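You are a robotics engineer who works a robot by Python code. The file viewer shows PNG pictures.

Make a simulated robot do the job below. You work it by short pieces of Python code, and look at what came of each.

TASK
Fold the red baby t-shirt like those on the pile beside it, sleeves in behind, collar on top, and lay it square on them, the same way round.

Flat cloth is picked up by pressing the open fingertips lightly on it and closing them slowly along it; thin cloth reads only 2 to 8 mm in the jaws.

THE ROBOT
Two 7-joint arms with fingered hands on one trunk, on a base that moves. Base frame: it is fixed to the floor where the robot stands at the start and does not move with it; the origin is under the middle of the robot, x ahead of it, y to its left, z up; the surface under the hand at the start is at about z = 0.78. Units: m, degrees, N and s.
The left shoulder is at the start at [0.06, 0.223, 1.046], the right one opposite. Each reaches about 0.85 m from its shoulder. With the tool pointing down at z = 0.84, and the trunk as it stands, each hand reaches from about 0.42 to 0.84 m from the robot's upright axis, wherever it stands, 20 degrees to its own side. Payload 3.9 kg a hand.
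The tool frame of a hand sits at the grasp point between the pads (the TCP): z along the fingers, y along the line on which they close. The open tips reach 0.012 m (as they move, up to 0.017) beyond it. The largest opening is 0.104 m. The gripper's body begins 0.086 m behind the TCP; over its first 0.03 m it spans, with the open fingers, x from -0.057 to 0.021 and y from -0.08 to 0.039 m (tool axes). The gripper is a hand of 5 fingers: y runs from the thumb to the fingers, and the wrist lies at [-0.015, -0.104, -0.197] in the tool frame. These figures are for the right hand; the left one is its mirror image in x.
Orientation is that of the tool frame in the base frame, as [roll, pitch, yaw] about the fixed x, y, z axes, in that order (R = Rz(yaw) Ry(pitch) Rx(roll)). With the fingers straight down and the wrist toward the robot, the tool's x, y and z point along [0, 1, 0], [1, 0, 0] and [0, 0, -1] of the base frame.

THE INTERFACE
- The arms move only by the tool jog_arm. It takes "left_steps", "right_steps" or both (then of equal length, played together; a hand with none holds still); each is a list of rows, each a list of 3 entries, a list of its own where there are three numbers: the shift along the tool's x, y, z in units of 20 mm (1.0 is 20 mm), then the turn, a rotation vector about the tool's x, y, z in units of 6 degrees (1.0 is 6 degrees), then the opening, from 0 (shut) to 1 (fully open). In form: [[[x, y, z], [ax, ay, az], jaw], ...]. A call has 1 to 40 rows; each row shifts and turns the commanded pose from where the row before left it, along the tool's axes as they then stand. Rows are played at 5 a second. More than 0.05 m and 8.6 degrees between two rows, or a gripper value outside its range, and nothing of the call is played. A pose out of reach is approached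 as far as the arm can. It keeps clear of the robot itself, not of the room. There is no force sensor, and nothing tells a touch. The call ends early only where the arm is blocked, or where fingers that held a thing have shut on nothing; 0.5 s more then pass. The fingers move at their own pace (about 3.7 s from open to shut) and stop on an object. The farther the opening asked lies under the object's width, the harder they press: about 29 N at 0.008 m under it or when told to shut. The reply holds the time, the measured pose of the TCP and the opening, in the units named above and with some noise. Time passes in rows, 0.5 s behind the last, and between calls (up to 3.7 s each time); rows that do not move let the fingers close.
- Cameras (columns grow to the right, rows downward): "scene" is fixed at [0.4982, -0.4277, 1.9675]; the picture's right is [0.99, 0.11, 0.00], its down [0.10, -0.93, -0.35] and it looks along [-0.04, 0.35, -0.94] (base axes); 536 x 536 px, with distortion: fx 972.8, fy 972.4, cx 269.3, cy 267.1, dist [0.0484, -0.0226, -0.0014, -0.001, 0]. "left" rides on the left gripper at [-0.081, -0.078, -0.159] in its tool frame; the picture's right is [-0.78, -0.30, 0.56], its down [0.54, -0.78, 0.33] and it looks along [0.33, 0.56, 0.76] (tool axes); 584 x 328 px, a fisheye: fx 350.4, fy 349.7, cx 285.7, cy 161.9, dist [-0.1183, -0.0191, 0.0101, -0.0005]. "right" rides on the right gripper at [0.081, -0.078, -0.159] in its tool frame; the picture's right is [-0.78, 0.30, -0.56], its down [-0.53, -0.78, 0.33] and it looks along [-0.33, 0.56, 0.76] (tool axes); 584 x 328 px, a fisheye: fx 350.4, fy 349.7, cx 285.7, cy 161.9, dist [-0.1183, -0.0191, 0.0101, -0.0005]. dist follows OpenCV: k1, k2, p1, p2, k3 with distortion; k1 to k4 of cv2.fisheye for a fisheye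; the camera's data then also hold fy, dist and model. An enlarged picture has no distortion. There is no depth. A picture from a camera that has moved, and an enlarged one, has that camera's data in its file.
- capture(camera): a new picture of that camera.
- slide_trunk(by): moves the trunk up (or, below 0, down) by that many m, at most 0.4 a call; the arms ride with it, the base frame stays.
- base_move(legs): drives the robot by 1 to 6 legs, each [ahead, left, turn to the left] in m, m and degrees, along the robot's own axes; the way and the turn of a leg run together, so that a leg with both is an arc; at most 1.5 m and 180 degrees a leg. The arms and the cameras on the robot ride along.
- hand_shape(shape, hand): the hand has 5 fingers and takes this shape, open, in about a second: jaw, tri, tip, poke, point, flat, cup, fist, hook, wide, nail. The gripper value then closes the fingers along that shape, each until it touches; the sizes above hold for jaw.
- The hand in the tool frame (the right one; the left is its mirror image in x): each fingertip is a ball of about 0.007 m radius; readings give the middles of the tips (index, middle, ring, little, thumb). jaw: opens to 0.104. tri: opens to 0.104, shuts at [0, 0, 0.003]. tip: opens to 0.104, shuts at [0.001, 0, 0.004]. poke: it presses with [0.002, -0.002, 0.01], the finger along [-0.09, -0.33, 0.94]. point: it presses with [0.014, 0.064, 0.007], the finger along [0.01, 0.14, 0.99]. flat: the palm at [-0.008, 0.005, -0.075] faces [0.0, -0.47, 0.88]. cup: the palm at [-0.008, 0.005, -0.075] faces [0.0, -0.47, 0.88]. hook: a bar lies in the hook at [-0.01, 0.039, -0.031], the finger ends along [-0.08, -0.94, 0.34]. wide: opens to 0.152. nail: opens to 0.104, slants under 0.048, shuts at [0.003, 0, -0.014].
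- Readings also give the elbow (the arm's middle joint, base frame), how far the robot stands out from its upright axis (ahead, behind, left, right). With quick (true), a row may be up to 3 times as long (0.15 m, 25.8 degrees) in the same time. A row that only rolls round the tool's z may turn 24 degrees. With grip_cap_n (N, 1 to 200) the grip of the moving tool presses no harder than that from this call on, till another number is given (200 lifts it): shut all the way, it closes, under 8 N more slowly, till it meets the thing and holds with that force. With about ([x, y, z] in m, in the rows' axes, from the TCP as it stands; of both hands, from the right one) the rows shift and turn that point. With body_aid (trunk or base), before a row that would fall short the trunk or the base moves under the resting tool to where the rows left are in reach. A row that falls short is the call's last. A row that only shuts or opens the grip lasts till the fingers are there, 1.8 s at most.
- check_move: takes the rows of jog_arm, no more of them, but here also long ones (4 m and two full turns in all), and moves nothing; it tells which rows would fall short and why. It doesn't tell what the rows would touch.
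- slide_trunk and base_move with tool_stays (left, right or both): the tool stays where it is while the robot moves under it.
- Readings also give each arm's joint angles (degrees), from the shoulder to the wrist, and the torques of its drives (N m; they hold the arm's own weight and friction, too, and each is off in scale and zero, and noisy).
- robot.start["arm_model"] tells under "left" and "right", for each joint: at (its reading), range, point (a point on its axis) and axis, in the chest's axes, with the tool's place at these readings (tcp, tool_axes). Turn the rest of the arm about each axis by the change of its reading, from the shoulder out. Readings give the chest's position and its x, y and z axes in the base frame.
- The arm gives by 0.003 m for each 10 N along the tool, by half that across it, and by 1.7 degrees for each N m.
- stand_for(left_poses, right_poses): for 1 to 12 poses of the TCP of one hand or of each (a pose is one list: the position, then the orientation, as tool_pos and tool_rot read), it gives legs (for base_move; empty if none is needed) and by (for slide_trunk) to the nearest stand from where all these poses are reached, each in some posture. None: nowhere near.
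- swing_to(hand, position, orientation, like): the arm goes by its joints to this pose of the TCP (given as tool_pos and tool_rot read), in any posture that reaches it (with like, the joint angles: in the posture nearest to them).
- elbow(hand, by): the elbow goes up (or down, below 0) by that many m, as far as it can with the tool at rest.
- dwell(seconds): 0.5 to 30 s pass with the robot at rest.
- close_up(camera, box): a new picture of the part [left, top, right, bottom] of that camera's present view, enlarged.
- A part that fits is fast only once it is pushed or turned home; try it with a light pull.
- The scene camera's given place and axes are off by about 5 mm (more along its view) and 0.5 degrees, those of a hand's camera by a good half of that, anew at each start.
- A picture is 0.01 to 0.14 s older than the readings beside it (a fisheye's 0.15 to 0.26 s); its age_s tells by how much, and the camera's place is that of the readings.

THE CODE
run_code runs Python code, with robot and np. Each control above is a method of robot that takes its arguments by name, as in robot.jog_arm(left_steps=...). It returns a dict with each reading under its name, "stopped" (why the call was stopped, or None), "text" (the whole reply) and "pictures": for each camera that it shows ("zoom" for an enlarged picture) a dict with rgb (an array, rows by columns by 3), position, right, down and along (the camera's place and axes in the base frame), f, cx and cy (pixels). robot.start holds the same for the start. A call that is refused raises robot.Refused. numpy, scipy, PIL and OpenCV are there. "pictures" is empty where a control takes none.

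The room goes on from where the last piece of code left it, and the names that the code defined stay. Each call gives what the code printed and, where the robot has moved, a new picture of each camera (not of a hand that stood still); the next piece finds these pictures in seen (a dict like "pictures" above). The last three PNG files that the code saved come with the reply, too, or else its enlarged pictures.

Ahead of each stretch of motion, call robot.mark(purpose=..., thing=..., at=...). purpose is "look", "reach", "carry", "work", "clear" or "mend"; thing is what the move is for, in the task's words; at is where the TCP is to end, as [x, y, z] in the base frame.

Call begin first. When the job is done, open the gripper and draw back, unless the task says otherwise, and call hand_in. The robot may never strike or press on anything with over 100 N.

Request:
begin()

```text
The code runs in /workdir/runs/start0.
t: 0.0
left_tool_pos: [0.6007, 0.1009, 1.0038]
left_tool_rot: [-179.9, 0.0, 90.0]
left_finger_gap: 0.1037
left_shape: jaw
left_fingertips: [[-0.0056, 0.0577, 0.0032], [0.0108, 0.059, 0.0035], [0.0285, 0.0601, 0.0001], [0.0435, 0.0569, -0.0186], [0.0007, -0.0586, 0.0012]]
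left_joint angles: [102.0, 26.3, -64.0, 90.1, 58.9, -97.5, 54.4]
left_joint torques: [16.85, 0.07, 8.11, 0.67, -0.68, 0.24, -0.11]
left_elbow: [0.361, 0.352, 1.065]
right_tool_pos: [0.4837, -0.3276, 1.0758]
right_tool_rot: [-179.9, 0.0, 90.0]
right_finger_gap: 0.1037
right_shape: jaw
right_fingertips: [[0.0056, 0.058, 0.0041], [-0.0111, 0.0581, 0.0043], [-0.0272, 0.0586, -0.0001], [-0.0434, 0.0572, -0.0191], [-0.0003, -0.0591, 0.0022]]
right_joint angles: [114.8, 65.3, -63.5, 106.7, -97.1, 98.4, -141.3]
right_joint torques: [10.66, -2.64, 6.08, -1.4, -0.55, -0.69, 0.05]
right_elbow: [0.206, -0.513, 1.093]
trunk travel left (down, up): [-0.17, 0.221]
robot x, y, heading: [-0.0002, 0.0003, -0.0]
stands out: [0.68, 0.42, 0.43, 0.59]
chest position: [0.0226, -0.0012, 1.0519]
chest axes: [[0.9845, 0.0002, -0.1755], [0.0, 1.0, 0.0011], [0.1755, -0.0011, 0.9845]]
at 0 s; pictures: scene, right, left
```

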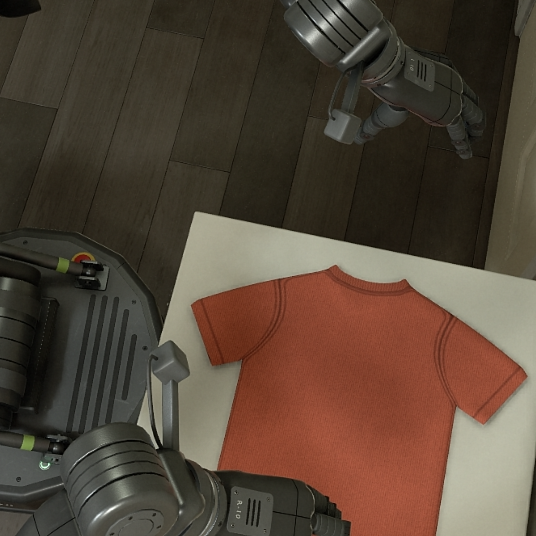

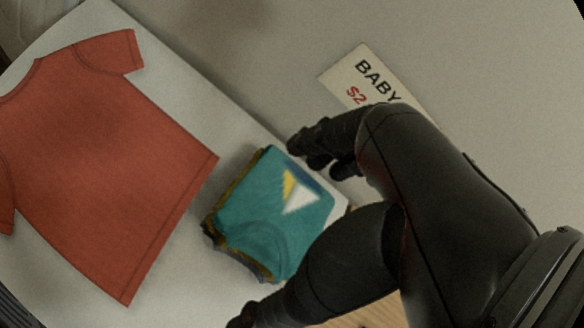

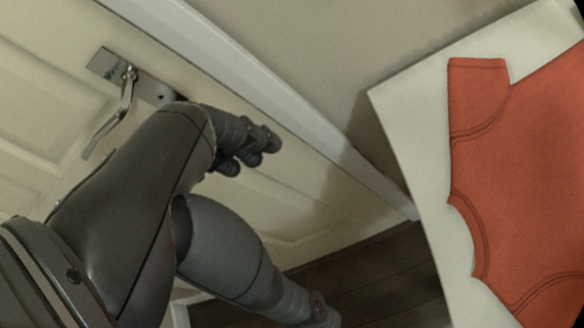

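```python
import numpy as np, cv2, json
from PIL import Image
s=robot.start
for k,v in s.items():
    if k not in('pictures','text'): print(k, v)
for c,p in s['pictures'].items():
    print(c,{k:v for k,v in p.items() if k!='rgb'})
    Image.fromarray(p['rgb']).resize((p['rgb'].shape[1]*2,p['rgb'].shape[0]*2),Image.LANCZOS).save(f'{c}0.png')
```

```text
stopped None
t 0.0
left_tool_pos [0.6007, 0.1009, 1.0038]
left_tool_rot [-179.9, 0.0, 90.0]
left_finger_gap 0.1037
left_shape jaw
left_fingertips [[-0.0056, 0.0577, 0.0032], [0.0108, 0.059, 0.0035], [0.0285, 0.0601, 0.0001], [0.0435, 0.0569, -0.0186], [0.0007, -0.0586, 0.0012]]
left_joint angles [102.0, 26.3, -64.0, 90.1, 58.9, -97.5, 54.4]
left_joint torques [16.85, 0.07, 8.11, 0.67, -0.68, 0.24, -0.11]
left_elbow [0.361, 0.352, 1.065]
right_tool_pos [0.4837, -0.3276, 1.0758]
right_tool_rot [-179.9, 0.0, 90.0]
right_finger_gap 0.1037
right_shape jaw
right_fingertips [[0.0056, 0.058, 0.0041], [-0.0111, 0.0581, 0.0043], [-0.0272, 0.0586, -0.0001], [-0.0434, 0.0572, -0.0191], [-0.0003, -0.0591, 0.0022]]
right_joint angles [114.8, 65.3, -63.5, 106.7, -97.1, 98.4, -141.3]
right_joint torques [10.66, -2.64, 6.08, -1.4, -0.55, -0.69, 0.05]
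right_elbow [0.206, -0.513, 1.093]
trunk travel left (down, up) [-0.17, 0.221]
robot x, y, heading [-0.0002, 0.0003, -0.0]
stands out [0.68, 0.42, 0.43, 0.59]
chest position [0.0226, -0.0012, 1.0519]
chest axes [[0.9845, 0.0002, -0.1755], [0.0, 1.0, 0.0011], [0.1755, -0.0011, 0.9845]]
arm_model {'left': {'at': [102.04, 26.33, -63.97, 90.08, 58.87, -97.51, 54.42], 'range': [[-66.0, 170.0], [-23.0, 147.0], [-147.0, 147.0], [2.0, 144.0], [-164.0, 164.0], [-115.0, 115.0], [-172.0, 172.0]], 'point': [[0.0376, 0.1547, 0.0002], [0.0377, 0.2242, 0.0001], [0.1238, 0.2678, 0.0186], [0.3306, 0.3534, 0.0721], [0.3768, 0.2843, 0.1256], [0.4376, 0.1187, 0.2312], [0.4779, 0.1186, 0.1938]], 'axis': [[-0.0002, -1.0, 0.0011], [-0.2108, 0.0011, 0.9775], [-0.8762, -0.4436, -0.1884], [0.3796, -0.3943, -0.8369], [-0.2958, 0.8054, -0.5136], [-0.5541, -0.5826, -0.5946], [-0.7328, 0.0025, 0.6805]], 'slides': [False, False, False, False, False, False, False], 'tcp': [0.5751, 0.1031, 0.0554], 'tool_axes': [[0.0012, 1.0, -0.0024], [0.9844, -0.0008, 0.1757], [0.1757, -0.0026, -0.9844]]}, 'right': {'at': [114.8, 65.29, -63.52, 106.67, -97.08, 98.44, -141.3], 'range': [[-66.0, 170.0], [-23.0, 147.0], [-147.0, 147.0], [2.0, 144.0], [-164.0, 164.0], [-115.0, 115.0], [-172.0, 172.0]], 'point': [[0.0376, -0.1524, 0.0005], [0.0376, -0.2219, 0.0006], [0.0748, -0.3112, 0.018], [0.1727, -0.512, 0.0736], [0.2235, -0.4672, 0.1455], [0.3094, -0.3398, 0.2822], [0.3497, -0.3399, 0.2448]], 'axis': [[-0.0002, -1.0, 0.0011], [0.4215, -0.0011, -0.9068], [0.3789, -0.9083, 0.1772], [-0.7447, -0.1856, 0.6411], [0.4177, 0.6196, 0.6645], [-0.4249, 0.7797, -0.46], [0.7332, -0.0017, -0.6801]], 'slides': [False, False, False, False, False, False, False], 'tcp': [0.447, -0.3252, 0.1064], 'tool_axes': [[0.0004, 1.0, -0.0021], [0.9843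, 0.0, 0.1763], [0.1763, -0.0021, -0.9843]]}}
scene {'position': array([ 0.4982, -0.4277,  1.9675]), 'right': array([0.9944, 0.1056, 0.    ]), 'down': array([ 0.0988, -0.9305, -0.3528]), 'along': array([-0.0373,  0.3508, -0.9357]), 'f': 972.8, 'cx': 269.3, 'cy': 267.1, 'fy': 972.4, 'dist': array([ 0.0484, -0.0226, -0.0014, -0.001 ,  0.    ]), 'model': 'radial', 'age_s': 0.057}
right {'position': array([ 0.4055, -0.247 ,  1.2349]), 'right': array([ 0.2966, -0.7759,  0.5569]), 'down': array([-0.777 , -0.535 , -0.3316]), 'along': array([ 0.5552, -0.3344, -0.7616]), 'f': 350.4, 'cx': 285.7, 'cy': 161.9, 'fy': 349.7, 'dist': array([-0.1183, -0.0191,  0.0101, -0.0005]), 'model': 'fisheye', 'age_s': 0.234}
left {'position': array([0.523 , 0.0203, 1.1627]), 'right': array([-0.2974, -0.7765, -0.5555]), 'down': array([-0.7768,  0.5351, -0.332 ]), 'along': array([ 0.5551,  0.3327, -0.7623]), 'f': 350.4, 'cx': 285.7, 'cy': 161.9, 'fy': 349.7, 'dist': array([-0.1183, -0.0191,  0.0101, -0.0005]), 'model': 'fisheye', 'age_s': 0.224}
at 0 s; pictures: scene0.png, right0.png, left0.png
```

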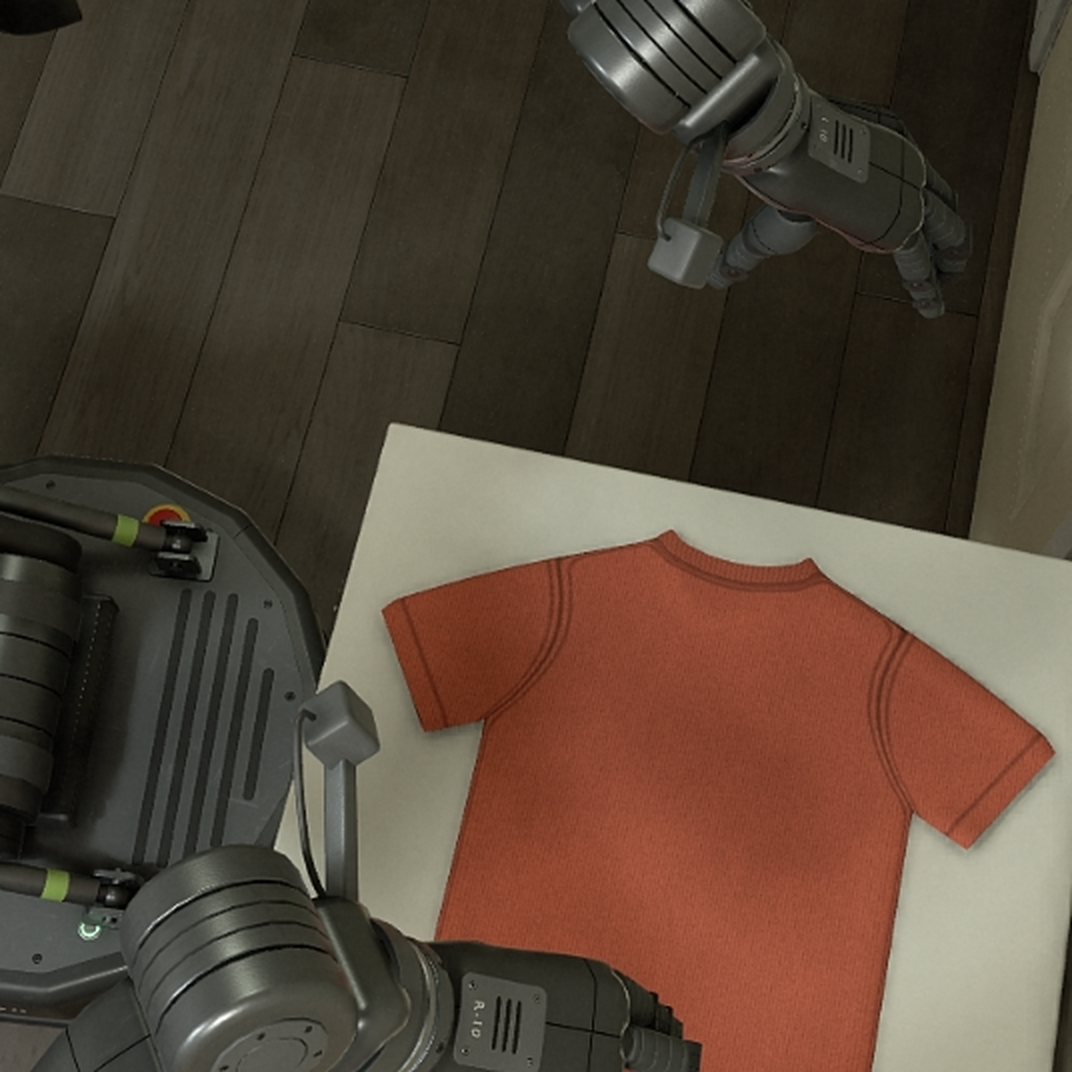

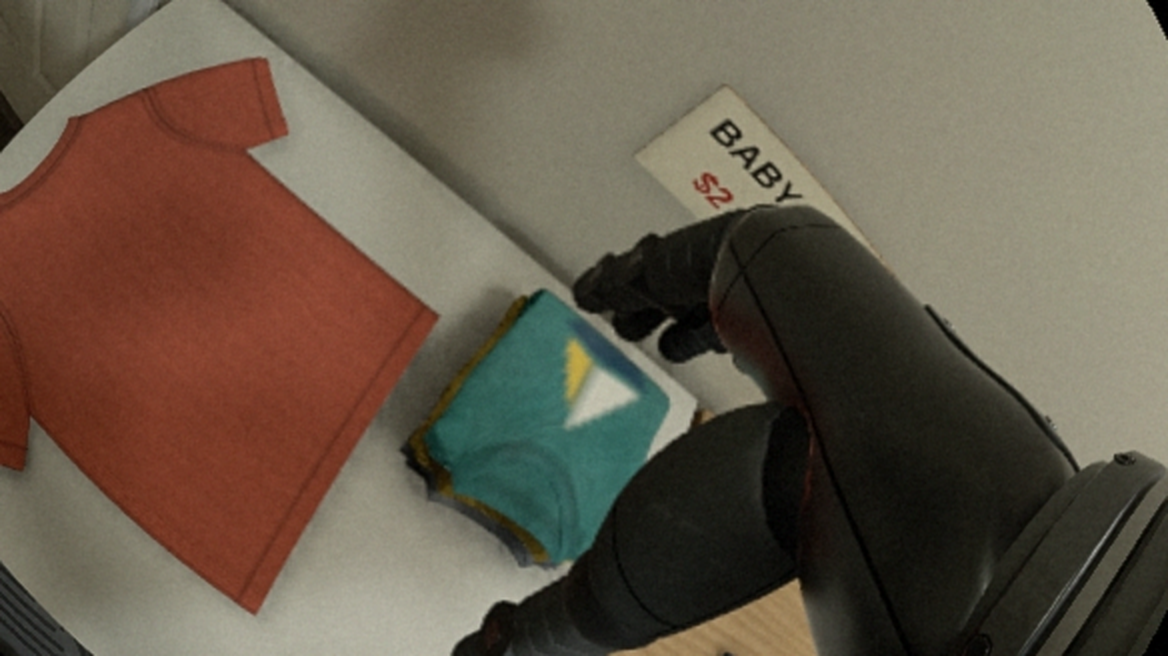

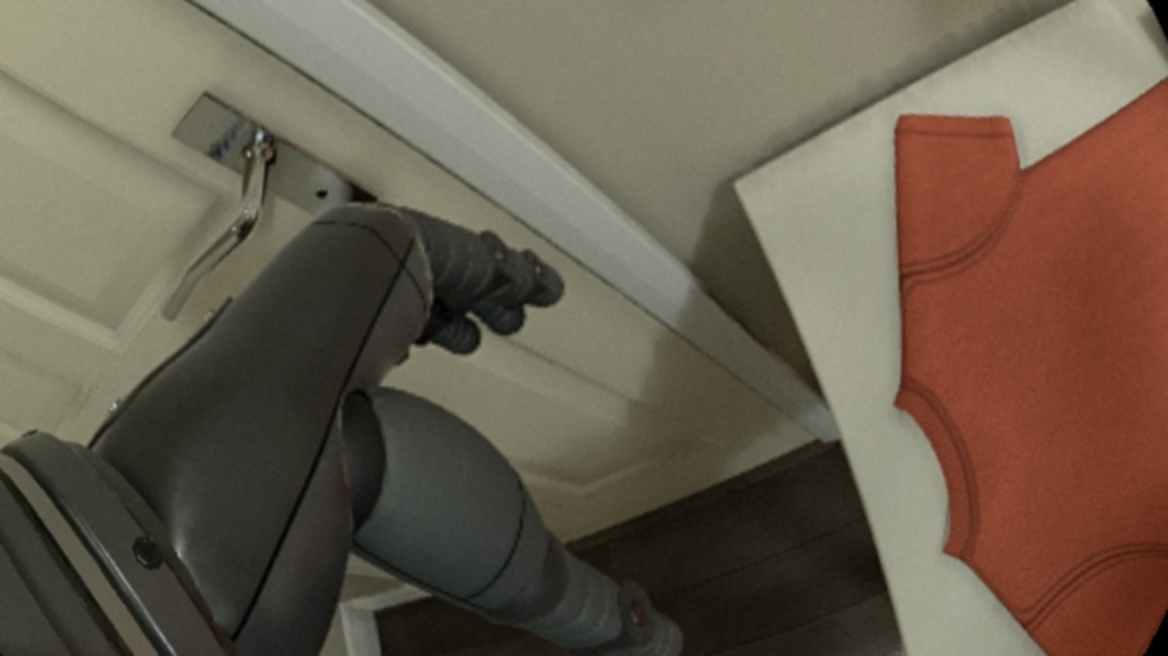

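```python
from scipy.spatial.transform import Rotation as Rot
def proj(p,P):
    P=np.asarray(P,float); sh=P.shape[:-1]; P=P.reshape(-1,3)
    d=P-p['position']
    x=d@p['right']; y=d@p['down']; z=d@p['along']
    fy=p.get('fy',p['f']); m=p.get('model',None)
    if m=='fisheye':
        r=np.hypot(x,y); th=np.arctan2(r,z); k=p['dist']
        td=th*(1+k[0]*th**2+k[1]*th**4+k[2]*th**6+k[3]*th**8)
        u=td*x/np.maximum(r,1e-9); v=td*y/np.maximum(r,1e-9)
        u=np.where(th>1.3,1e3,u)
    else:
        u=x/z; v=y/z
        if m=='radial':
            k1,k2,p1,p2,k3=p['dist']; r2=u*u+v*v
            g=1+k1*r2+k2*r2**2+k3*r2**3
            u,v=u*g+2*p1*u*v+p2*(r2+2*u*u), v*g+p1*(r2+2*v*v)+2*p2*u*v
        u=np.where(z<=0,1e3,u)
    return np.stack([p['f']*u+p['cx'],fy*v+p['cy']],-1).reshape(sh+(2,))
def ray(p,uv):
    fy=p.get('fy',p['f']); m=p.get('model',None)
    K=np.array([[p['f'],0,p['cx']],[0,fy,p['cy']],[0,0,1]])
    pt=np.array([[uv]],float)
    if m=='fisheye': n=cv2.fisheye.undistortPoints(pt,K,np.array(p['dist']))[0,0]
    elif m=='radial': n=cv2.undistortPoints(pt,K,np.array(p['dist']))[0,0]
    else: n=np.array([(uv[0]-p['cx'])/p['f'],(uv[1]-p['cy'])/fy])
    d=n[0]*np.array(p['right'])+n[1]*np.array(p['down'])+np.array(p['along'])
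    return d/np.linalg.norm(d)
def onz(p,uv,z=0.78):
    d=ray(p,uv); return p['position']+d*(z-p['position'][2])/d[2]
def tri(obs):
    A=np.zeros((3,3));b=np.zeros(3)
    for p,uv in obs:
        d=ray(p,uv);M=np.eye(3)-np.outer(d,d);A+=M;b+=M@p['position']
    X=np.linalg.solve(A,b)
    return X,[np.round(proj(p,X)-np.array(uv),1) for p,uv in obs]
def ortho(p,z=0.78,xr=(0.3,0.9),yr=(-0.75,0.1),res=0.001,grid=True,name=None):
    # picture: up = +x, left = +y
    xs=np.arange(xr[1],xr[0],-res); ys=np.arange(yr[1],yr[0],-res)
    X,Y=np.meshgrid(xs,ys,indexing='ij')
    uv=proj(p,np.stack([X,Y,np.full_like(X,z)],-1)).astype(np.float32)
    im=cv2.remap(np.ascontiguousarray(p['rgb']),uv[...,0],uv[...,1],cv2.INTER_CUBIC)
    if grid:
        ov=im.copy()
        for x in np.arange(np.ceil(xr[0]/.05-1e-6)*.05,xr[1],.05):
            r=int(round((xr[1]-x)/res)); cv2.line(ov,(0,r),(im.shape[1],r),(0,255,255),1)
        for y in np.arange(np.ceil(yr[0]/.05-1e-6)*.05,yr[1],.05):
            c=int(round((yr[1]-y)/res)); cv2.line(ov,(c,0),(c,im.shape[0]),(0,255,255),1)
        im=cv2.addWeighted(im,.75,ov,.25,0)
        for x in np.arange(np.ceil(xr[0]/.05-1e-6)*.05,xr[1],.05):
            r=int(round((xr[1]-x)/res)); cv2.putText(im,f'{x:.2f}',(2,r-2),0,.4,(255,255,0),1)
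        for y in np.arange(np.ceil(yr[0]/.05-1e-6)*.05,yr[1],.05):
            c=int(round((yr[1]-y)/res)); cv2.putText(im,f'{y:.2f}',(c+2,12),0,.4,(255,255,0),1)
    if name: Image.fromarray(im).save(name)
    return im
P0=s['pictures']
for c in P0: ortho(P0[c],name=f'o_{c}.png',xr=(0.25,0.95),yr=(-0.85,0.1))
# triangulate
sc,R_,L_=P0['scene'],P0['right'],P0['left']
print(tri([(sc,(527,376)),(R_,(133,29)),(L_,(450,58))]))
print(tri([(sc,(484,424)),(R_,(143.5,66.5)),(L_,(504,59))]))
print(tri([(sc,(456,406)),(R_,(123,75)),(L_,(510,85))]))
print(tri([(sc,(405,279)),(R_,(35.5,59)),(L_,(447,202))]))
```

```text
(array([ 0.78508966, -0.09190805,  0.78335046]), [array([-0.2, -1.7]), array([1.5, 0.1]), array([0.4, 1. ])])
(array([ 0.73349514, -0.15791701,  0.78334147]), [array([-0.4, -1.9]), array([ 2.2, -0.2]), array([0.4, 1.6])])
(array([ 0.69988012, -0.13832655,  0.77951286]), [array([ 0.1, -1.8]), array([ 1.9, -0.1]), array([0.6, 1.6])])
(array([0.62701673, 0.02115836, 0.78008269]), [array([-0.5, -1.2]), array([ 1.5, -0.5]), array([0.3, 1.5])])
at 0 s; pictures: o_scene.png, o_right.png, o_left.png
```

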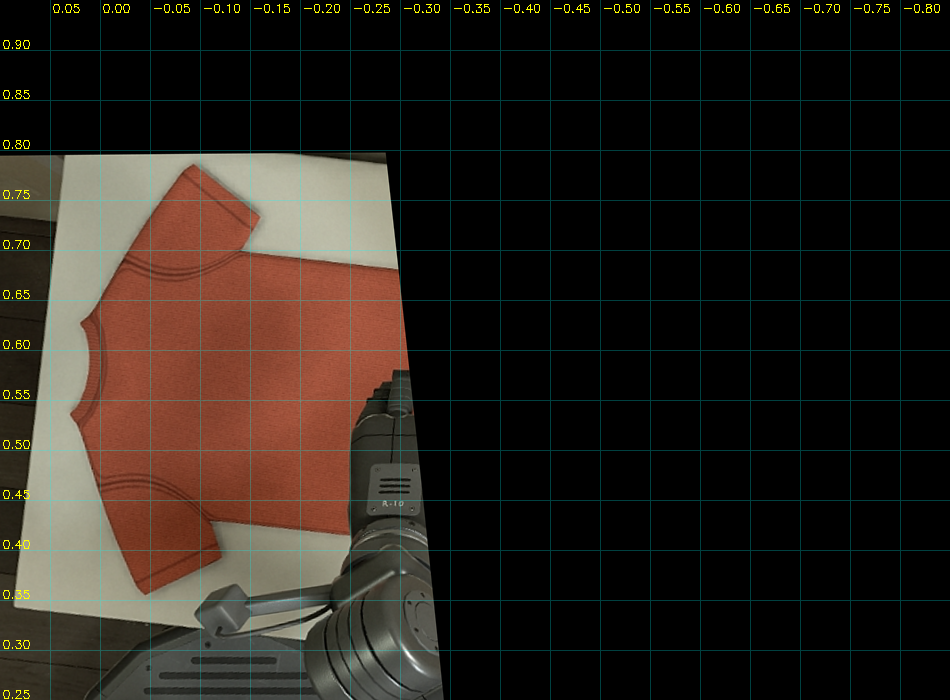

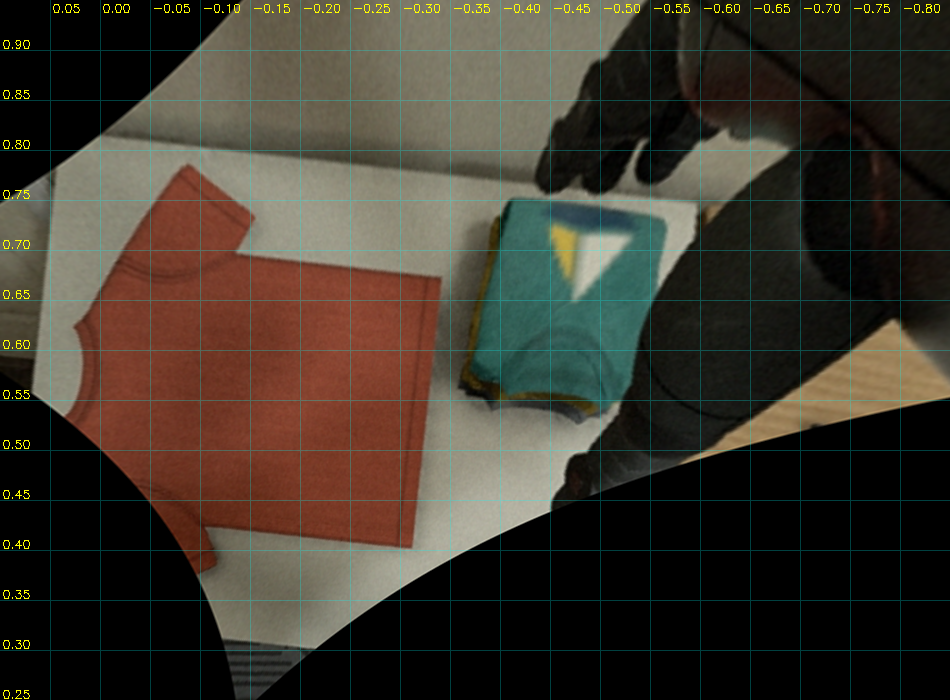

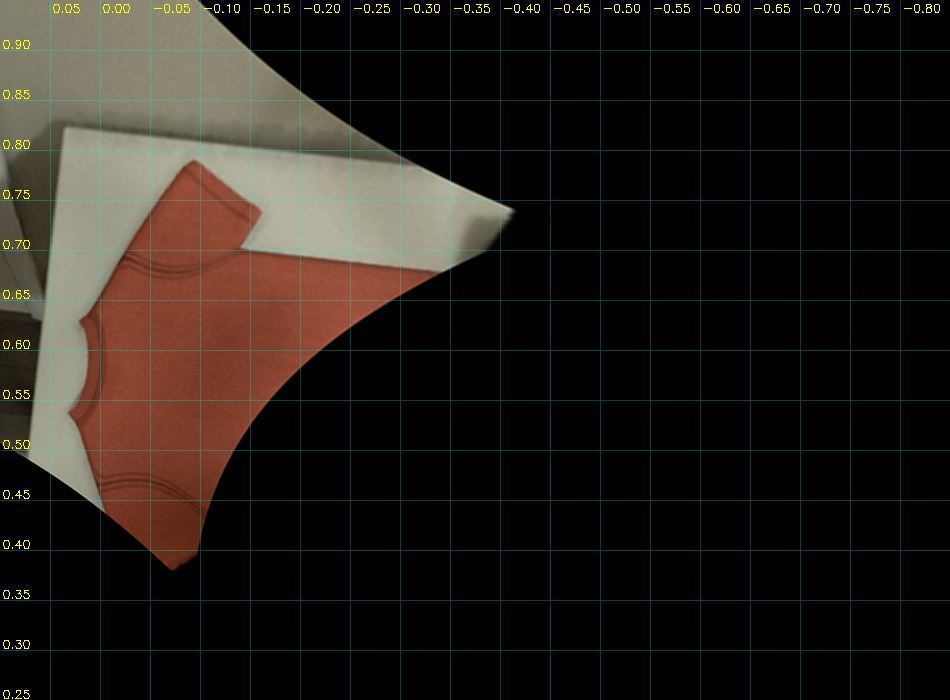

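```python
z1=robot.close_up(camera='right',box=[180,125,360,305])
z2=robot.close_up(camera='scene',box=[290,235,450,395])
print(z1['text']); print({k:v for k,v in z1['pictures']['zoom'].items() if k!='rgb'}, z1['pictures']['zoom']['rgb'].shape)
Z1=z1['pictures']['zoom'];Z2=z2['pictures']['zoom']
Image.fromarray(Z1['rgb']).save('z1.png');Image.fromarray(Z2['rgb']).save('z2.png')
```

```text
2.87 times; it has an f, cx and cy of its own
{'position': array([ 0.4055, -0.247 ,  1.2349]), 'right': array([ 0.2966, -0.7759,  0.5569]), 'down': array([-0.777 , -0.535 , -0.3316]), 'along': array([ 0.5552, -0.3344, -0.7616]), 'f': 1006.3, 'cx': 346.4, 'cy': 112.2, 'age_s': 0.234} (584, 584, 3)
at 0 s; pictures: z1.png, z2.png
```

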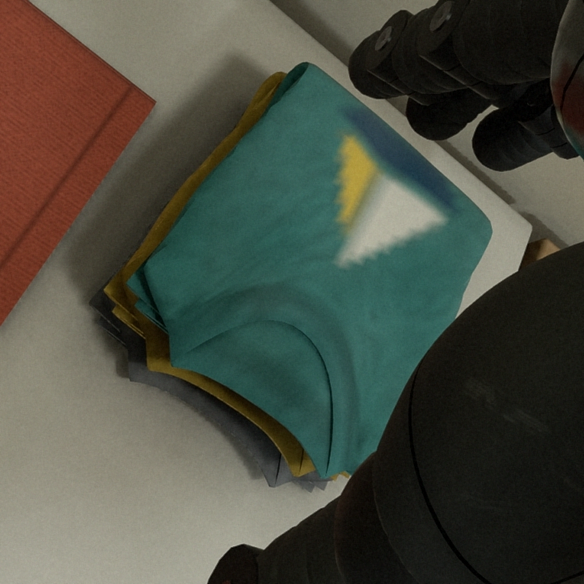

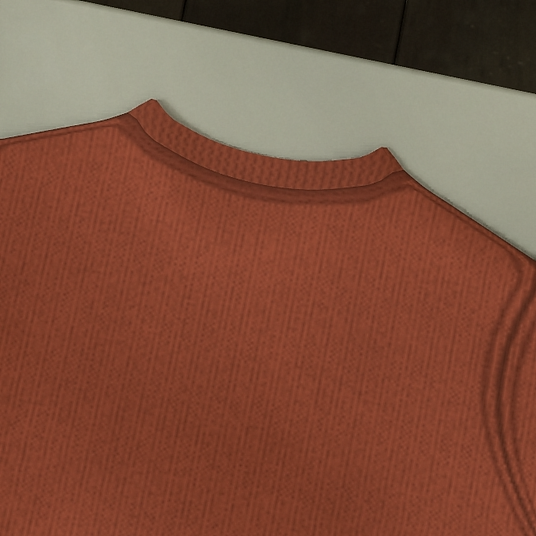

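```python
zl=robot.close_up(camera='left',box=[330,20,530,260])['pictures']['zoom']
Image.fromarray(zl['rgb']).save('z1.png')
zs=robot.close_up(camera='scene',box=[336,0,536,300])['pictures']['zoom']
Image.fromarray((255*(zs['rgb']/255.)**0.6).astype(np.uint8)).save('z2.png')
zr=robot.close_up(camera='right',box=[60,0,460,230])['pictures']['zoom']
Image.fromarray(zr['rgb']).save('z3.png')
print(zl['rgb'].shape,zs['rgb'].shape,zr['rgb'].shape)
for uv in [(413,219),(290,270),(350,247)]: print('L floor',onz(L_,uv,0.0))
print('table corner far-left',onz(L_,(367,92)),'near-left',onz(sc,(195,212)),'far right',onz(R_,(348,201)))
print('base front',onz(sc,(163,335),0.25),onz(sc,(163,335),0.15))
```

```text
(584, 584, 3) (536, 536, 3) (584, 584, 3)
L floor [0.86017006 0.15713989 0.        ]
L floor [0.92086097 0.67775799 0.        ]
L floor [0.88961241 0.41046899 0.        ]
table corner far-left [0.82136904 0.03535783 0.78      ] near-left [0.34417197 0.08506863 0.78      ] far right [ 0.74443773 -0.59628081  0.78      ]
base front [0.24967896 0.06292833 0.25      ] [0.23520903 0.09149476 0.15      ]
at 0 s; pictures: z1.png, z2.png, z3.png
```

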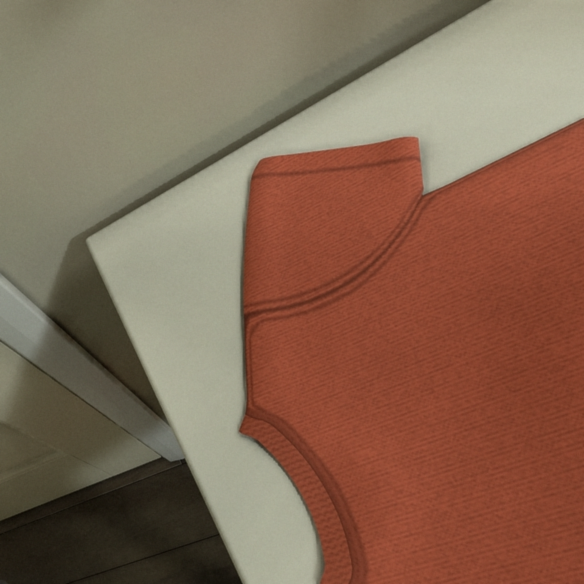

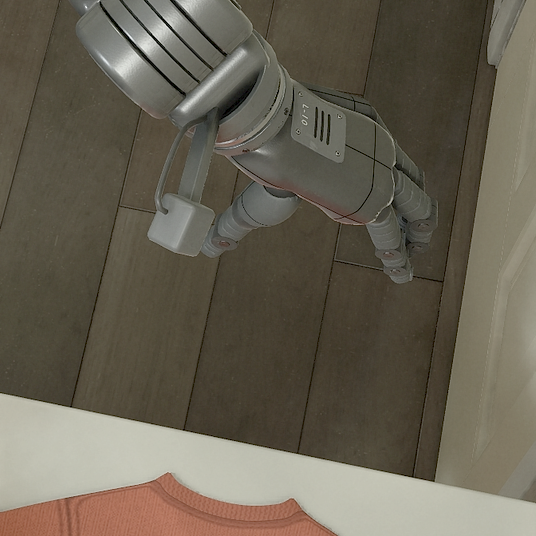

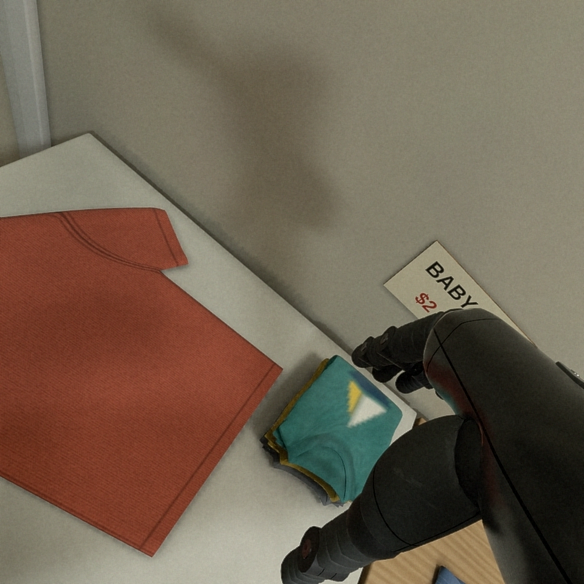

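```python
TH=np.radians(-6.7)
RT=Rot.from_euler('z',TH).as_matrix()
def T2B(p): return np.asarray(p,float)@RT.T
def B2T(p): return np.asarray(p,float)@RT
def orthoT(p,z=0.78,ar=(0.3,0.86),lr=(-0.56,0.16),res=0.0007,grid=True,name=None,step=.05,gam=1):
    xs=np.arange(ar[1],ar[0],-res); ys=np.arange(lr[1],lr[0],-res)
    X,Y=np.meshgrid(xs,ys,indexing='ij')
    uv=proj(p,T2B(np.stack([X,Y,np.full_like(X,z)],-1))).astype(np.float32)
    im=cv2.remap(np.ascontiguousarray(p['rgb']),uv[...,0],uv[...,1],cv2.INTER_CUBIC)
    if gam!=1: im=(255*(im/255.)**gam).astype(np.uint8)
    if grid:
        ov=im.copy()
        gx=np.arange(np.ceil(ar[0]/step-1e-6)*step,ar[1],step); gy=np.arange(np.ceil(lr[0]/step-1e-6)*step,lr[1],step)
        for x in gx:
            r=int(round((ar[1]-x)/res)); cv2.line(ov,(0,r),(im.shape[1],r),(0,255,255),1)
        for y in gy:
            c=int(round((lr[1]-y)/res)); cv2.line(ov,(c,0),(c,im.shape[0]),(0,255,255),1)
        im=cv2.addWeighted(im,.75,ov,.25,0)
        for x in gx:
            r=int(round((ar[1]-x)/res)); cv2.putText(im,f'{x:.2f}',(2,r-2),0,.4,(255,255,0),1)
        for y in gy:
            c=int(round((lr[1]-y)/res)); cv2.putText(im,f'{y:.2f}',(c+2,12),0,.4,(255,255,0),1)
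    if name: Image.fromarray(im).save(name)
    return im
SC0=robot.close_up(camera='scene',box=[176,176,536,536])['pictures']['zoom']
orthoT(SC0,z=0.782,name='z1.png');orthoT(zr,z=0.782,name='z2.png');orthoT(Z1,z=0.82,ar=(0.52,0.84),lr=(-0.54,-0.22),res=0.0004,name='z3.png',step=.02)
for n,uv in dict(nearcuffT=(191.5,304),nearcuffB=(212,365.5),nearpit=(242,360),nearsh=(278,279),colN=(335,265),colF=(405,279),farsh=(453,315),farcuffT=(527,376),farcuffB=(484,424),farpit=(456,406)).items():
    print(n,B2T(onz(sc,uv,0.782)).round(4))
for n,uv in dict(hemF=(219,158),hemN=(128.5,307),farpit=(123,75),nearpit=(15,208),colF=(35.5,59)).items():
    print(n,B2T(onz(R_,uv,0.782)).round(4))
```

```text
nearcuffT [ 0.3597 -0.0022  0.782 ]
nearcuffB [ 0.405  -0.0753  0.782 ]
nearpit [ 0.44   -0.0601  0.782 ]
nearsh [0.4606 0.0557 0.782 ]
colN [0.5288 0.091  0.782 ]
colF [0.621 0.092 0.782]
farsh [0.6892 0.0572 0.782 ]
farcuffT [ 0.7912 -0.0014  0.782 ]
farcuffB [ 0.7478 -0.0731  0.782 ]
farpit [ 0.7111 -0.0586  0.782 ]
hemF [ 0.7057 -0.2597  0.782 ]
hemN [ 0.4374 -0.2634  0.782 ]
farpit [ 0.7072 -0.0543  0.782 ]
nearpit [ 0.4326 -0.0556  0.782 ]
colF [0.6168 0.0946 0.782 ]
at 0 s; pictures: z1.png, z2.png, z3.png
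```

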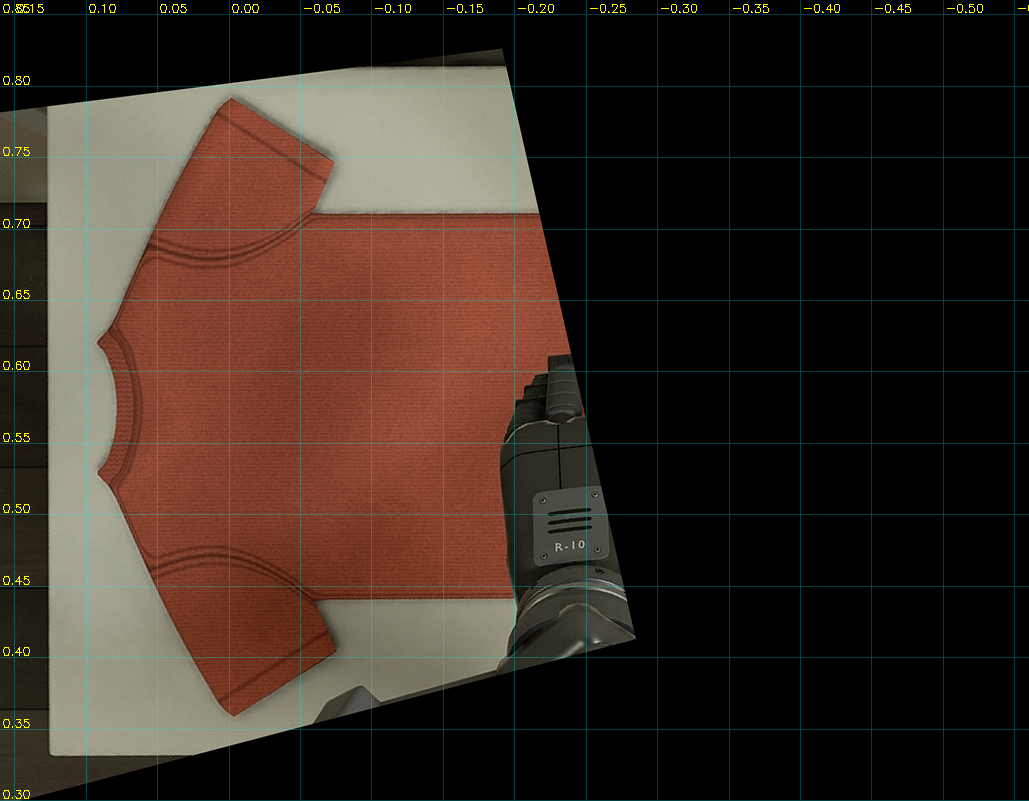

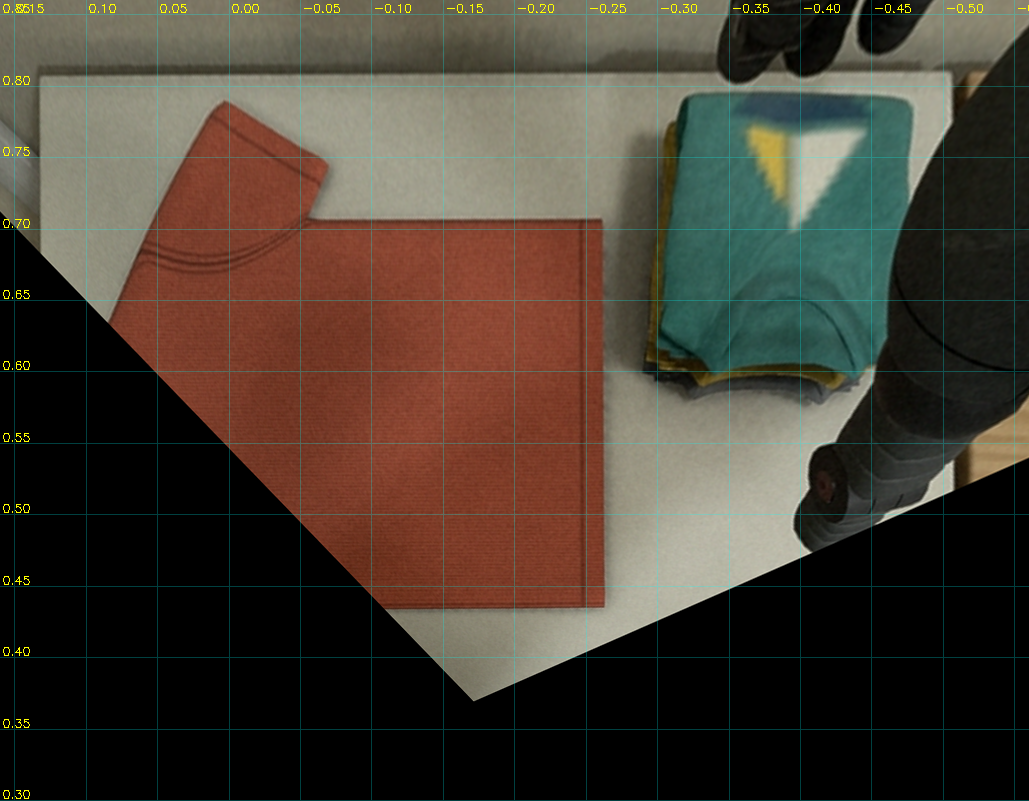

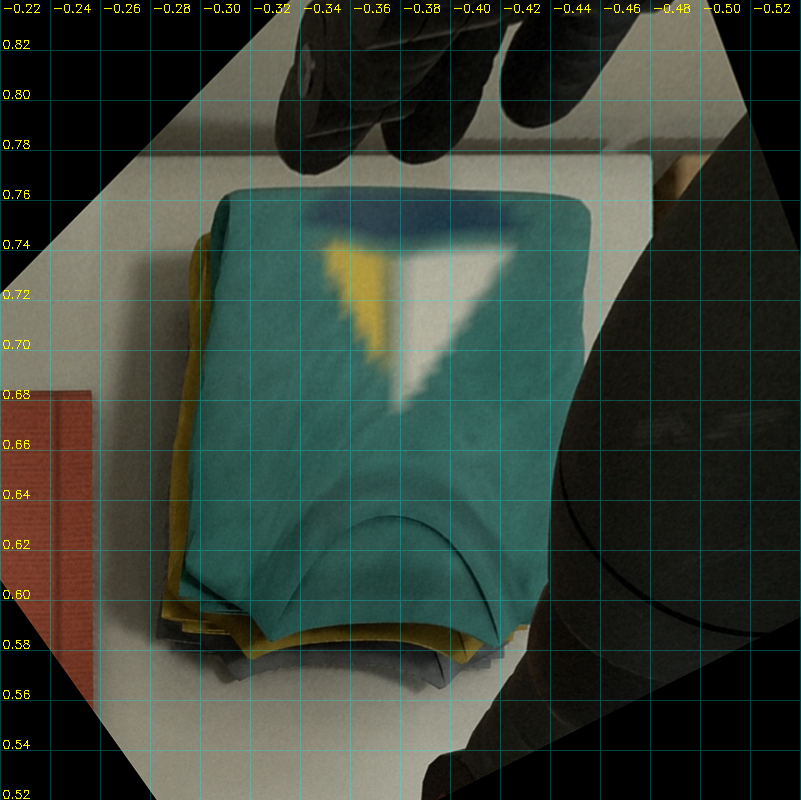

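```python
R0=np.array([[0,1,0],[1,0,0],[0,0,-1]],float)  # columns: tool x,y,z
def Rt(yaw=0,tilt=0,roll=0):
    # table frame; yaw of tool y from +A; tilt>0: fingers point toward tool +y (forward); roll about tool y
    return Rot.from_euler('z',yaw,degrees=True).as_matrix()@Rot.from_euler('y',-tilt,degrees=True).as_matrix()@Rot.from_euler('x',roll,degrees=True).as_matrix()@R0
def poseB(pT,RTt):
    return list(T2B(pT).round(4))+list(Rot.from_matrix(RT@RTt).as_euler('xyz',degrees=True).round(2))
Ls=[poseB([0.378,0,0.79],Rt(-10)),poseB([0.62,0,0.80],Rt(-10,-15)),poseB([0.76,0,0.79],Rt(0)),poseB([0.53,0,0.81],Rt(0,35))]
Rs=[poseB([0.45,-.245,0.79],Rt(0)),poseB([0.55,-.245,0.8],Rt(0,-15)),poseB([0.70,-.245,0.79],Rt(0)),poseB([0.6,-.245,0.8],Rt(0,35)),
    poseB([0.575,-.25,0.79],Rt(90)),poseB([0.575,0.07,0.81],Rt(90,-15)),poseB([0.76,-.37,0.84],Rt(0))]
Ls=[[float(x) for x in p] for p in Ls];Rs=[[float(x) for x in p] for p in Rs]
print(robot.stand_for(left_poses=Ls,right_poses=Rs))
print(robot.stand_for(left_poses=Ls,right_poses=Rs[:4]))
AM=s['arm_model']
def fk(h,q,full=False):
    m=AM[h];R=np.eye(3);t=np.zeros(3);pts=[]
    for i in range(7):
        p=np.array(m['point'][i]);a=np.array(m['axis'][i]);a=a/np.linalg.norm(a)
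        pts.append(R@p+t)
        Ri=Rot.from_rotvec(a*np.radians(q[i]-m['at'][i])).as_matrix()
        t=R@(p-Ri@p)+t;R=R@Ri
    P=R@np.array(m['tcp'])+t;A=R@np.array(m['tool_axes']).T
    return (P,A,pts) if full else (P,A)
cp=np.array(s['chest position']);ca=np.array(s['chest axes']).T
for h in('left','right'):
    P,A=fk(h,s[h+'_joint angles']);print(h,cp+ca@P,(ca@A).round(3),cp+ca.T@P)
```

```text
{'stopped': None, 'text': 'legs: [[0.225, -0.225, 0.0]]\nby: 0.2', 'legs': [[0.225, -0.225, 0.0]], 'by': 0.2, 'pictures': {}}
{'stopped': None, 'text': 'legs: [[0.225, -0.225, 0.0]]\nby: 0.2', 'legs': [[0.225, -0.225, 0.0]], 'by': 0.2, 'pictures': {}}
left [0.59826764 0.10154859 1.00504539] [[ 0.002  1.    -0.001]
 [ 1.    -0.002 -0.001]
 [-0.001 -0.001 -1.   ]] [0.57905764 0.10155413 1.20663194]
right [ 0.48139694 -0.32634539  1.07800743] [[-0.     1.     0.002]
 [ 1.     0.    -0.001]
 [-0.001  0.002 -1.   ]] [ 0.44392606 -0.32620034  1.23562771]
at 0 s; pictures: scene
```

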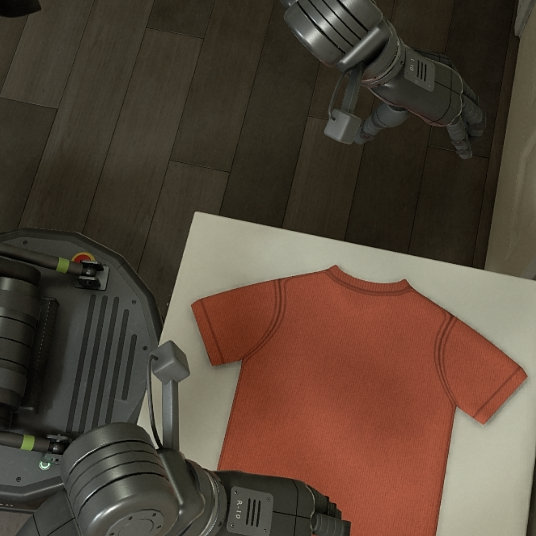

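```python
from scipy.optimize import least_squares
def ik(h,P,A,q0,w=0.002):
    rg=np.array(AM[h]['range'])
    def f(q):
        p,a=fk(h,q)
        return np.r_[(p-P)*100,Rot.from_matrix(a@A.T).as_rotvec()*20,w*(q-q0)]
    r=least_squares(f,np.clip(q0,rg[:,0]+3.1,rg[:,1]-3.1),bounds=(rg[:,0]+3,rg[:,1]-3))
    p,a=fk(h,r.x)
    return r.x,np.linalg.norm(p-P),np.degrees(np.linalg.norm(Rot.from_matrix(a@A.T).as_rotvec()))
def test(base,poses,dz=0,hd=0):
    # base: (A,L) in table frame, heading hd relative to table
    Rb=Rot.from_euler('z',hd,degrees=True).as_matrix()
    qs={h:np.array(s[h+'_joint angles']) for h in('left','right')}
    for h,p,R in poses:
        pl=Rb.T@(np.array(p)-np.r_[base,0]);Rl=Rb.T@R
        q,e,ea=ik(h,ca.T@(pl-cp-[0,0,dz]),ca.T@Rl,qs[h]);qs[h]=q
        el=Rb@(cp+[0,0,dz]+ca@fk(h,q,True)[2][3])+np.r_[base,0]
        print(h[0],p,q.round(0),'err %.3f %.1f'%(e,ea),'elbow',el.round(2))
PS=[('left',[0.378,0,0.79],Rt(-10)),('left',[0.62,0,0.80],Rt(-10,-15)),('left',[0.76,0,0.79],Rt(0)),('left',[0.53,0,0.81],Rt(0,35)),
('right',[0.45,-.245,0.79],Rt(0)),('right',[0.55,-.245,0.8],Rt(0,-25)),('right',[0.70,-.245,0.79],Rt(0)),('right',[0.6,-.245,0.8],Rt(0,35)),
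('right',[0.575,-.25,0.79],Rt(90)),('right',[0.575,0.07,0.81],Rt(90,-15)),('right',[0.575,-0.08,0.79],Rt(90)),('right',[0.575,-0.08,1.02],Rt(90)),('right',[0.6,-.37,1.02],Rt(0)),('right',[0.76,-.37,0.84],Rt(0))]
for b in [(0,-0.14),(-0.03,-0.14),(0.0,0.0)]:
    print(b);test(b,PS)
```

```text
(0, -0.14)
l [0.378, 0, 0.79] [ 57.  47. -58. 141.  37. -97.  64.] err 0.010 2.6 elbow [0.24 0.31 0.89]
l [0.62, 0, 0.8] [ 76.  24. -55.  77.  51. -89.  30.] err 0.000 0.0 elbow [0.34 0.2  0.93]
l [0.76, 0, 0.79] [ 84.  11. -57.  42.  41. -63.  28.] err 0.000 0.0 elbow [0.37 0.13 0.96]
l [0.53, 0, 0.81] [ 40.  39. -52. 129. -14. -76.  64.] err 0.000 0.0 elbow [0.2  0.28 0.82]
r [0.45, -0.245, 0.79] [  81.   40.  -82.  129. -141.   93.  -96.] err 0.000 0.0 elbow [ 0.31 -0.56  0.96]
r [0.55, -0.245, 0.8] [  85.   27.  -72.   85. -114.   93. -126.] err 0.000 0.0 elbow [ 0.35 -0.49  0.97]
r [0.7, -0.245, 0.79] [  86.   20.  -76.   67. -133.   67. -131.] err 0.000 0.0 elbow [ 0.37 -0.46  0.98]
r [0.6, -0.245, 0.8] [ 122.   13. -144.  111. -161.   72.  -42.] err 0.006 4.6 elbow [ 0.36 -0.43  1.15]
r [0.575, -0.25, 0.79] [ 117.   28. -144.   78. -161.  -38. -115.] err 0.019 18.3 elbow [ 0.35 -0.5   1.12]
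r [0.575, 0.07, 0.81] [ 121.  -17. -144.   59. -161.  -30.  -82.] err 0.029 22.6 elbow [ 0.36 -0.26  1.14]
r [0.575, -0.08, 0.79] [ 119.    3. -144.   70. -161.  -34.  -97.] err 0.007 9.7 elbow [ 0.37 -0.37  1.14]
r [0.575, -0.08, 1.02] [ 140.    1. -144.   60. -161.  -60.  -78.] err 0.010 10.0 elbow [ 0.32 -0.36  1.24]
r [0.6, -0.37, 1.02] [ 154.   34. -141.   91.  -73.   50. -135.] err 0.000 0.0 elbow [ 0.24 -0.54  1.26]
r [0.76, -0.37, 0.84] [ 114.   18. -134.   46.  -68.   39. -155.] err 0.000 0.0 elbow [ 0.37 -0.45  1.11]
(-0.03, -0.14)
l [0.378, 0, 0.79] [ 74.  52. -76. 139.  39. -86.  73.] err 0.000 0.0 elbow [0.23 0.33 0.95]
l [0.62, 0, 0.8] [ 86.  24. -68.  67.  61. -80.  29.] err 0.000 0.0 elbow [0.33 0.2  0.98]
l [0.76, 0, 0.79] [ 93.  -2. -68.   9.  59. -50.  14.] err 0.001 0.2 elbow [0.35 0.05 1.01]
l [0.53, 0, 0.81] [ 41.  36. -49. 123. -12. -72.  61.] err 0.000 0.0 elbow [0.18 0.26 0.82]
r [0.45, -0.245, 0.79] [  82.   39.  -81.  123. -140.   89. -100.] err 0.000 0.0 elbow [ 0.28 -0.56  0.97]
r [0.55, -0.245, 0.8] [  87.   23.  -72.   76. -114.   91. -131.] err 0.000 0.0 elbow [ 0.33 -0.48  0.98]
r [0.7, -0.245, 0.79] [  88.   15.  -76.   55. -130.   63. -137.] err 0.000 0.0 elbow [ 0.34 -0.43  0.98]
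r [0.6, -0.245, 0.8] [ 121.   13. -144.  105. -161.   67.  -44.] err 0.005 4.4 elbow [ 0.34 -0.43  1.15]
r [0.575, -0.25, 0.79] [ 114.   24. -144.   67. -161.  -46. -113.] err 0.015 18.2 elbow [ 0.33 -0.48  1.1 ]
r [0.575, 0.07, 0.81] [ 117.  -16. -144.   53. -161.  -32.  -84.] err 0.032 25.1 elbow [ 0.33 -0.26  1.12]
r [0.575, -0.08, 0.79] [ 116.    2. -144.   61. -161.  -39.  -97.] err 0.008 11.4 elbow [ 0.35 -0.36  1.12]
r [0.575, -0.08, 1.02] [ 134.   -1. -144.   49. -161.  -65.  -78.] err 0.010 11.8 elbow [ 0.31 -0.35  1.22]
r [0.6, -0.37, 1.02] [ 148.   33. -136.   84.  -73.   52. -139.] err 0.000 0.0 elbow [ 0.23 -0.53  1.25]
r [0.76, -0.37, 0.84] [ 104.   11. -120.   22.  -68.   47. -169.] err 0.000 0.0 elbow [ 0.35 -0.41  1.06]
(0.0, 0.0)
l [0.378, 0, 0.79] [  76.   21.  -83.  132.   34. -105.   88.] err 0.000 0.0 elbow [0.35 0.32 0.92]
l [0.62, 0, 0.8] [ 85.   8. -69.  65.  54. -84.  42.] err 0.000 0.0 elbow [0.38 0.25 0.97]
l [0.76, 0, 0.79] [ 93. -16. -71.   8.  51. -52.  30.] err 0.001 0.4 elbow [0.37 0.12 1.01]
l [0.53, 0, 0.81] [ 62.  19. -78. 116. -16. -93.  77.] err 0.000 0.0 elbow [0.31 0.31 0.85]
r [0.45, -0.245, 0.79] [  80.   68.  -81.  132. -136.   72. -111.] err 0.000 0.0 elbow [ 0.19 -0.52  1.  ]
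r [0.55, -0.245, 0.8] [  88.   46.  -76.   88. -107.   86. -139.] err 0.000 0.0 elbow [ 0.3  -0.44  1.  ]
r [0.7, -0.245, 0.79] [  86.   37.  -77.   70. -123.   60. -143.] err 0.000 0.0 elbow [ 0.33 -0.4   0.99]
r [0.6, -0.245, 0.8] [  23.   23.   -4.  113. -161.   53. -169.] err 0.008 6.7 elbow [ 0.15 -0.35  0.76]
r [0.575, -0.25, 0.79] [ 124.   49. -144.  107. -126.    8. -169.] err 0.049 33.6 elbow [ 0.27 -0.46  1.12]
r [0.575, 0.07, 0.81] [ 123.    3. -129.   89.  -90.   27. -169.] err 0.033 23.8 elbow [ 0.37 -0.22  1.16]
r [0.575, -0.08, 0.79] [ 126.   24. -144.  102. -106.    3. -169.] err 0.032 23.5 elbow [ 0.34 -0.35  1.16]
r [0.575, -0.08, 1.02] [ 126.   38.  -98.  106.  -90.   51. -169.] err 0.055 35.4 elbow [ 0.3  -0.41  1.16]
r [0.6, -0.37, 1.02] [ 131.   58. -104.   84.  -91.   71. -154.] err 0.000 0.0 elbow [ 0.22 -0.49  1.14]
r [0.76, -0.37, 0.84] [ 102.   34. -100.   41.  -90.   48. -169.] err 0.006 2.6 elbow [ 0.34 -0.39  1.05]
at 0 s; pictures: none, as the robot has not moved
```

```python
from scipy.spatial.transform import Slerp
def meas(r,h):
    return B2T(r[h+'_tool_pos']), RT.T@Rot.from_euler('xyz',r[h+'_tool_rot'],degrees=True).as_matrix()
CMD={h:[*meas(s,h),1.0] for h in('left','right')}
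def mkrows(h,wps,start=None):
    p,R,_=start or CMD[h];rows=[]
    for (p2,R2,j) in wps:
        p2=np.array(p2,float)
        d=R.T@(p2-p)/0.02; w=np.degrees(Rot.from_matrix(R.T@R2).as_rotvec())/6
        rows.append([[float(x) for x in d],[float(x) for x in w],float(np.clip(j,0,1))]);p,R=p2,R2
    return rows
def chk(h,wps):
    r=robot.check_move(**{h+'_steps':mkrows(h,[(p,R,0.3) for p,R in wps])});print(h,r['text'])
chk('left',[([0.378,0,0.79],Rt(-10)),([0.5,0,0.9],Rt(-10,-10)),([0.62,0,0.80],Rt(-10,-25))])
chk('left',[([0.76,0,0.79],Rt(0)),([0.65,0,0.9],Rt(0,15)),([0.53,0,0.81],Rt(0,35))])
chk('right',[([0.45,-.245,0.79],Rt(0)),([0.55,-.245,0.8],Rt(0,-25)),([0.70,-.245,0.79],Rt(0)),([0.6,-.245,0.8],Rt(0,20)),([0.6,-.245,0.8],Rt(0,35))])
chk('right',[([0.575,-.25,0.79],Rt(45)),([0.575,-.25,0.79],Rt(60)),([0.575,-.25,0.79],Rt(75)),([0.575,-.25,0.79],Rt(90))])
chk('right',[([0.575,.08,0.79],Rt(30)),([0.575,.08,0.79],Rt(45)),([0.575,.08,0.79],Rt(60)),([0.575,.08,0.79],Rt(75)),([0.575,.08,0.79],Rt(90))])
chk('left',[([0.575,.08,0.79],Rt(30)),([0.575,.08,0.79],Rt(45)),([0.575,.08,0.79],Rt(60)),([0.575,.08,0.79],Rt(75)),([0.575,.08,0.79],Rt(90))])
```

```text
left every row is in reach
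left fingertips at the last pose, as now bent (base frame): [[0.662, -0.092, 0.774], [0.667, -0.076, 0.773], [0.675, -0.06, 0.776], [0.684, -0.048, 0.794], [0.563, -0.056, 0.824]]
left left hand would fall short: row 1 (row 1: the arm is stretched; short by 0.038 m and 1.0 degrees; another posture of the arm reaches the last pose; with body_aid the robot looks for a place from which the rows are in reach)
left fingertips at the last pose, as now bent (base frame): [[0.573, -0.073, 0.842], [0.577, -0.056, 0.842], [0.577, -0.039, 0.846], [0.566, -0.022, 0.859], [0.478, -0.056, 0.776]]
right right hand would fall short: row 5 (row 5: joint 5 at its end (1 is at the shoulder); short by 0.0 m and 13.0 degrees; another posture of the arm reaches the last pose; with body_aid the robot looks for a place from which the rows are in reach)
right fingertips at the last pose, as now bent (base frame): [[0.616, -0.312, 0.832], [0.615, -0.329, 0.832], [0.611, -0.346, 0.835], [0.597, -0.359, 0.85], [0.52, -0.307, 0.766]]
right right hand would fall short: row 1, 2, 3, 4 (row 1: joint 7 at its end (1 is at the shoulder); short by 0.082 m and 11.0 degrees; another posture of the arm reaches the last pose; with body_aid the robot looks for a place from which the rows are in reach)
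right fingertips at the last pose, as now bent (base frame): [[0.542, -0.256, 0.788], [0.559, -0.257, 0.787], [0.576, -0.259, 0.791], [0.59, -0.263, 0.81], [0.534, -0.373, 0.789]]
right right hand would fall short: row 4, 5 (row 4: joint 7 at its end (1 is at the shoulder); short by 0.0 m and 14.0 degrees; another posture of the arm reaches the last pose; with body_aid the robot looks for a place from which the rows are in reach)
right fingertips at the last pose, as now bent (base frame): [[0.58, 0.071, 0.788], [0.597, 0.07, 0.787], [0.614, 0.069, 0.791], [0.629, 0.065, 0.81], [0.573, -0.045, 0.789]]
left every row is in reach
left fingertips at the last pose, as now bent (base frame): [[0.592, 0.07, 0.788], [0.575, 0.073, 0.787], [0.559, 0.076, 0.791], [0.543, 0.075, 0.81], [0.572, -0.045, 0.789]]
at 0 s; pictures: scene
```

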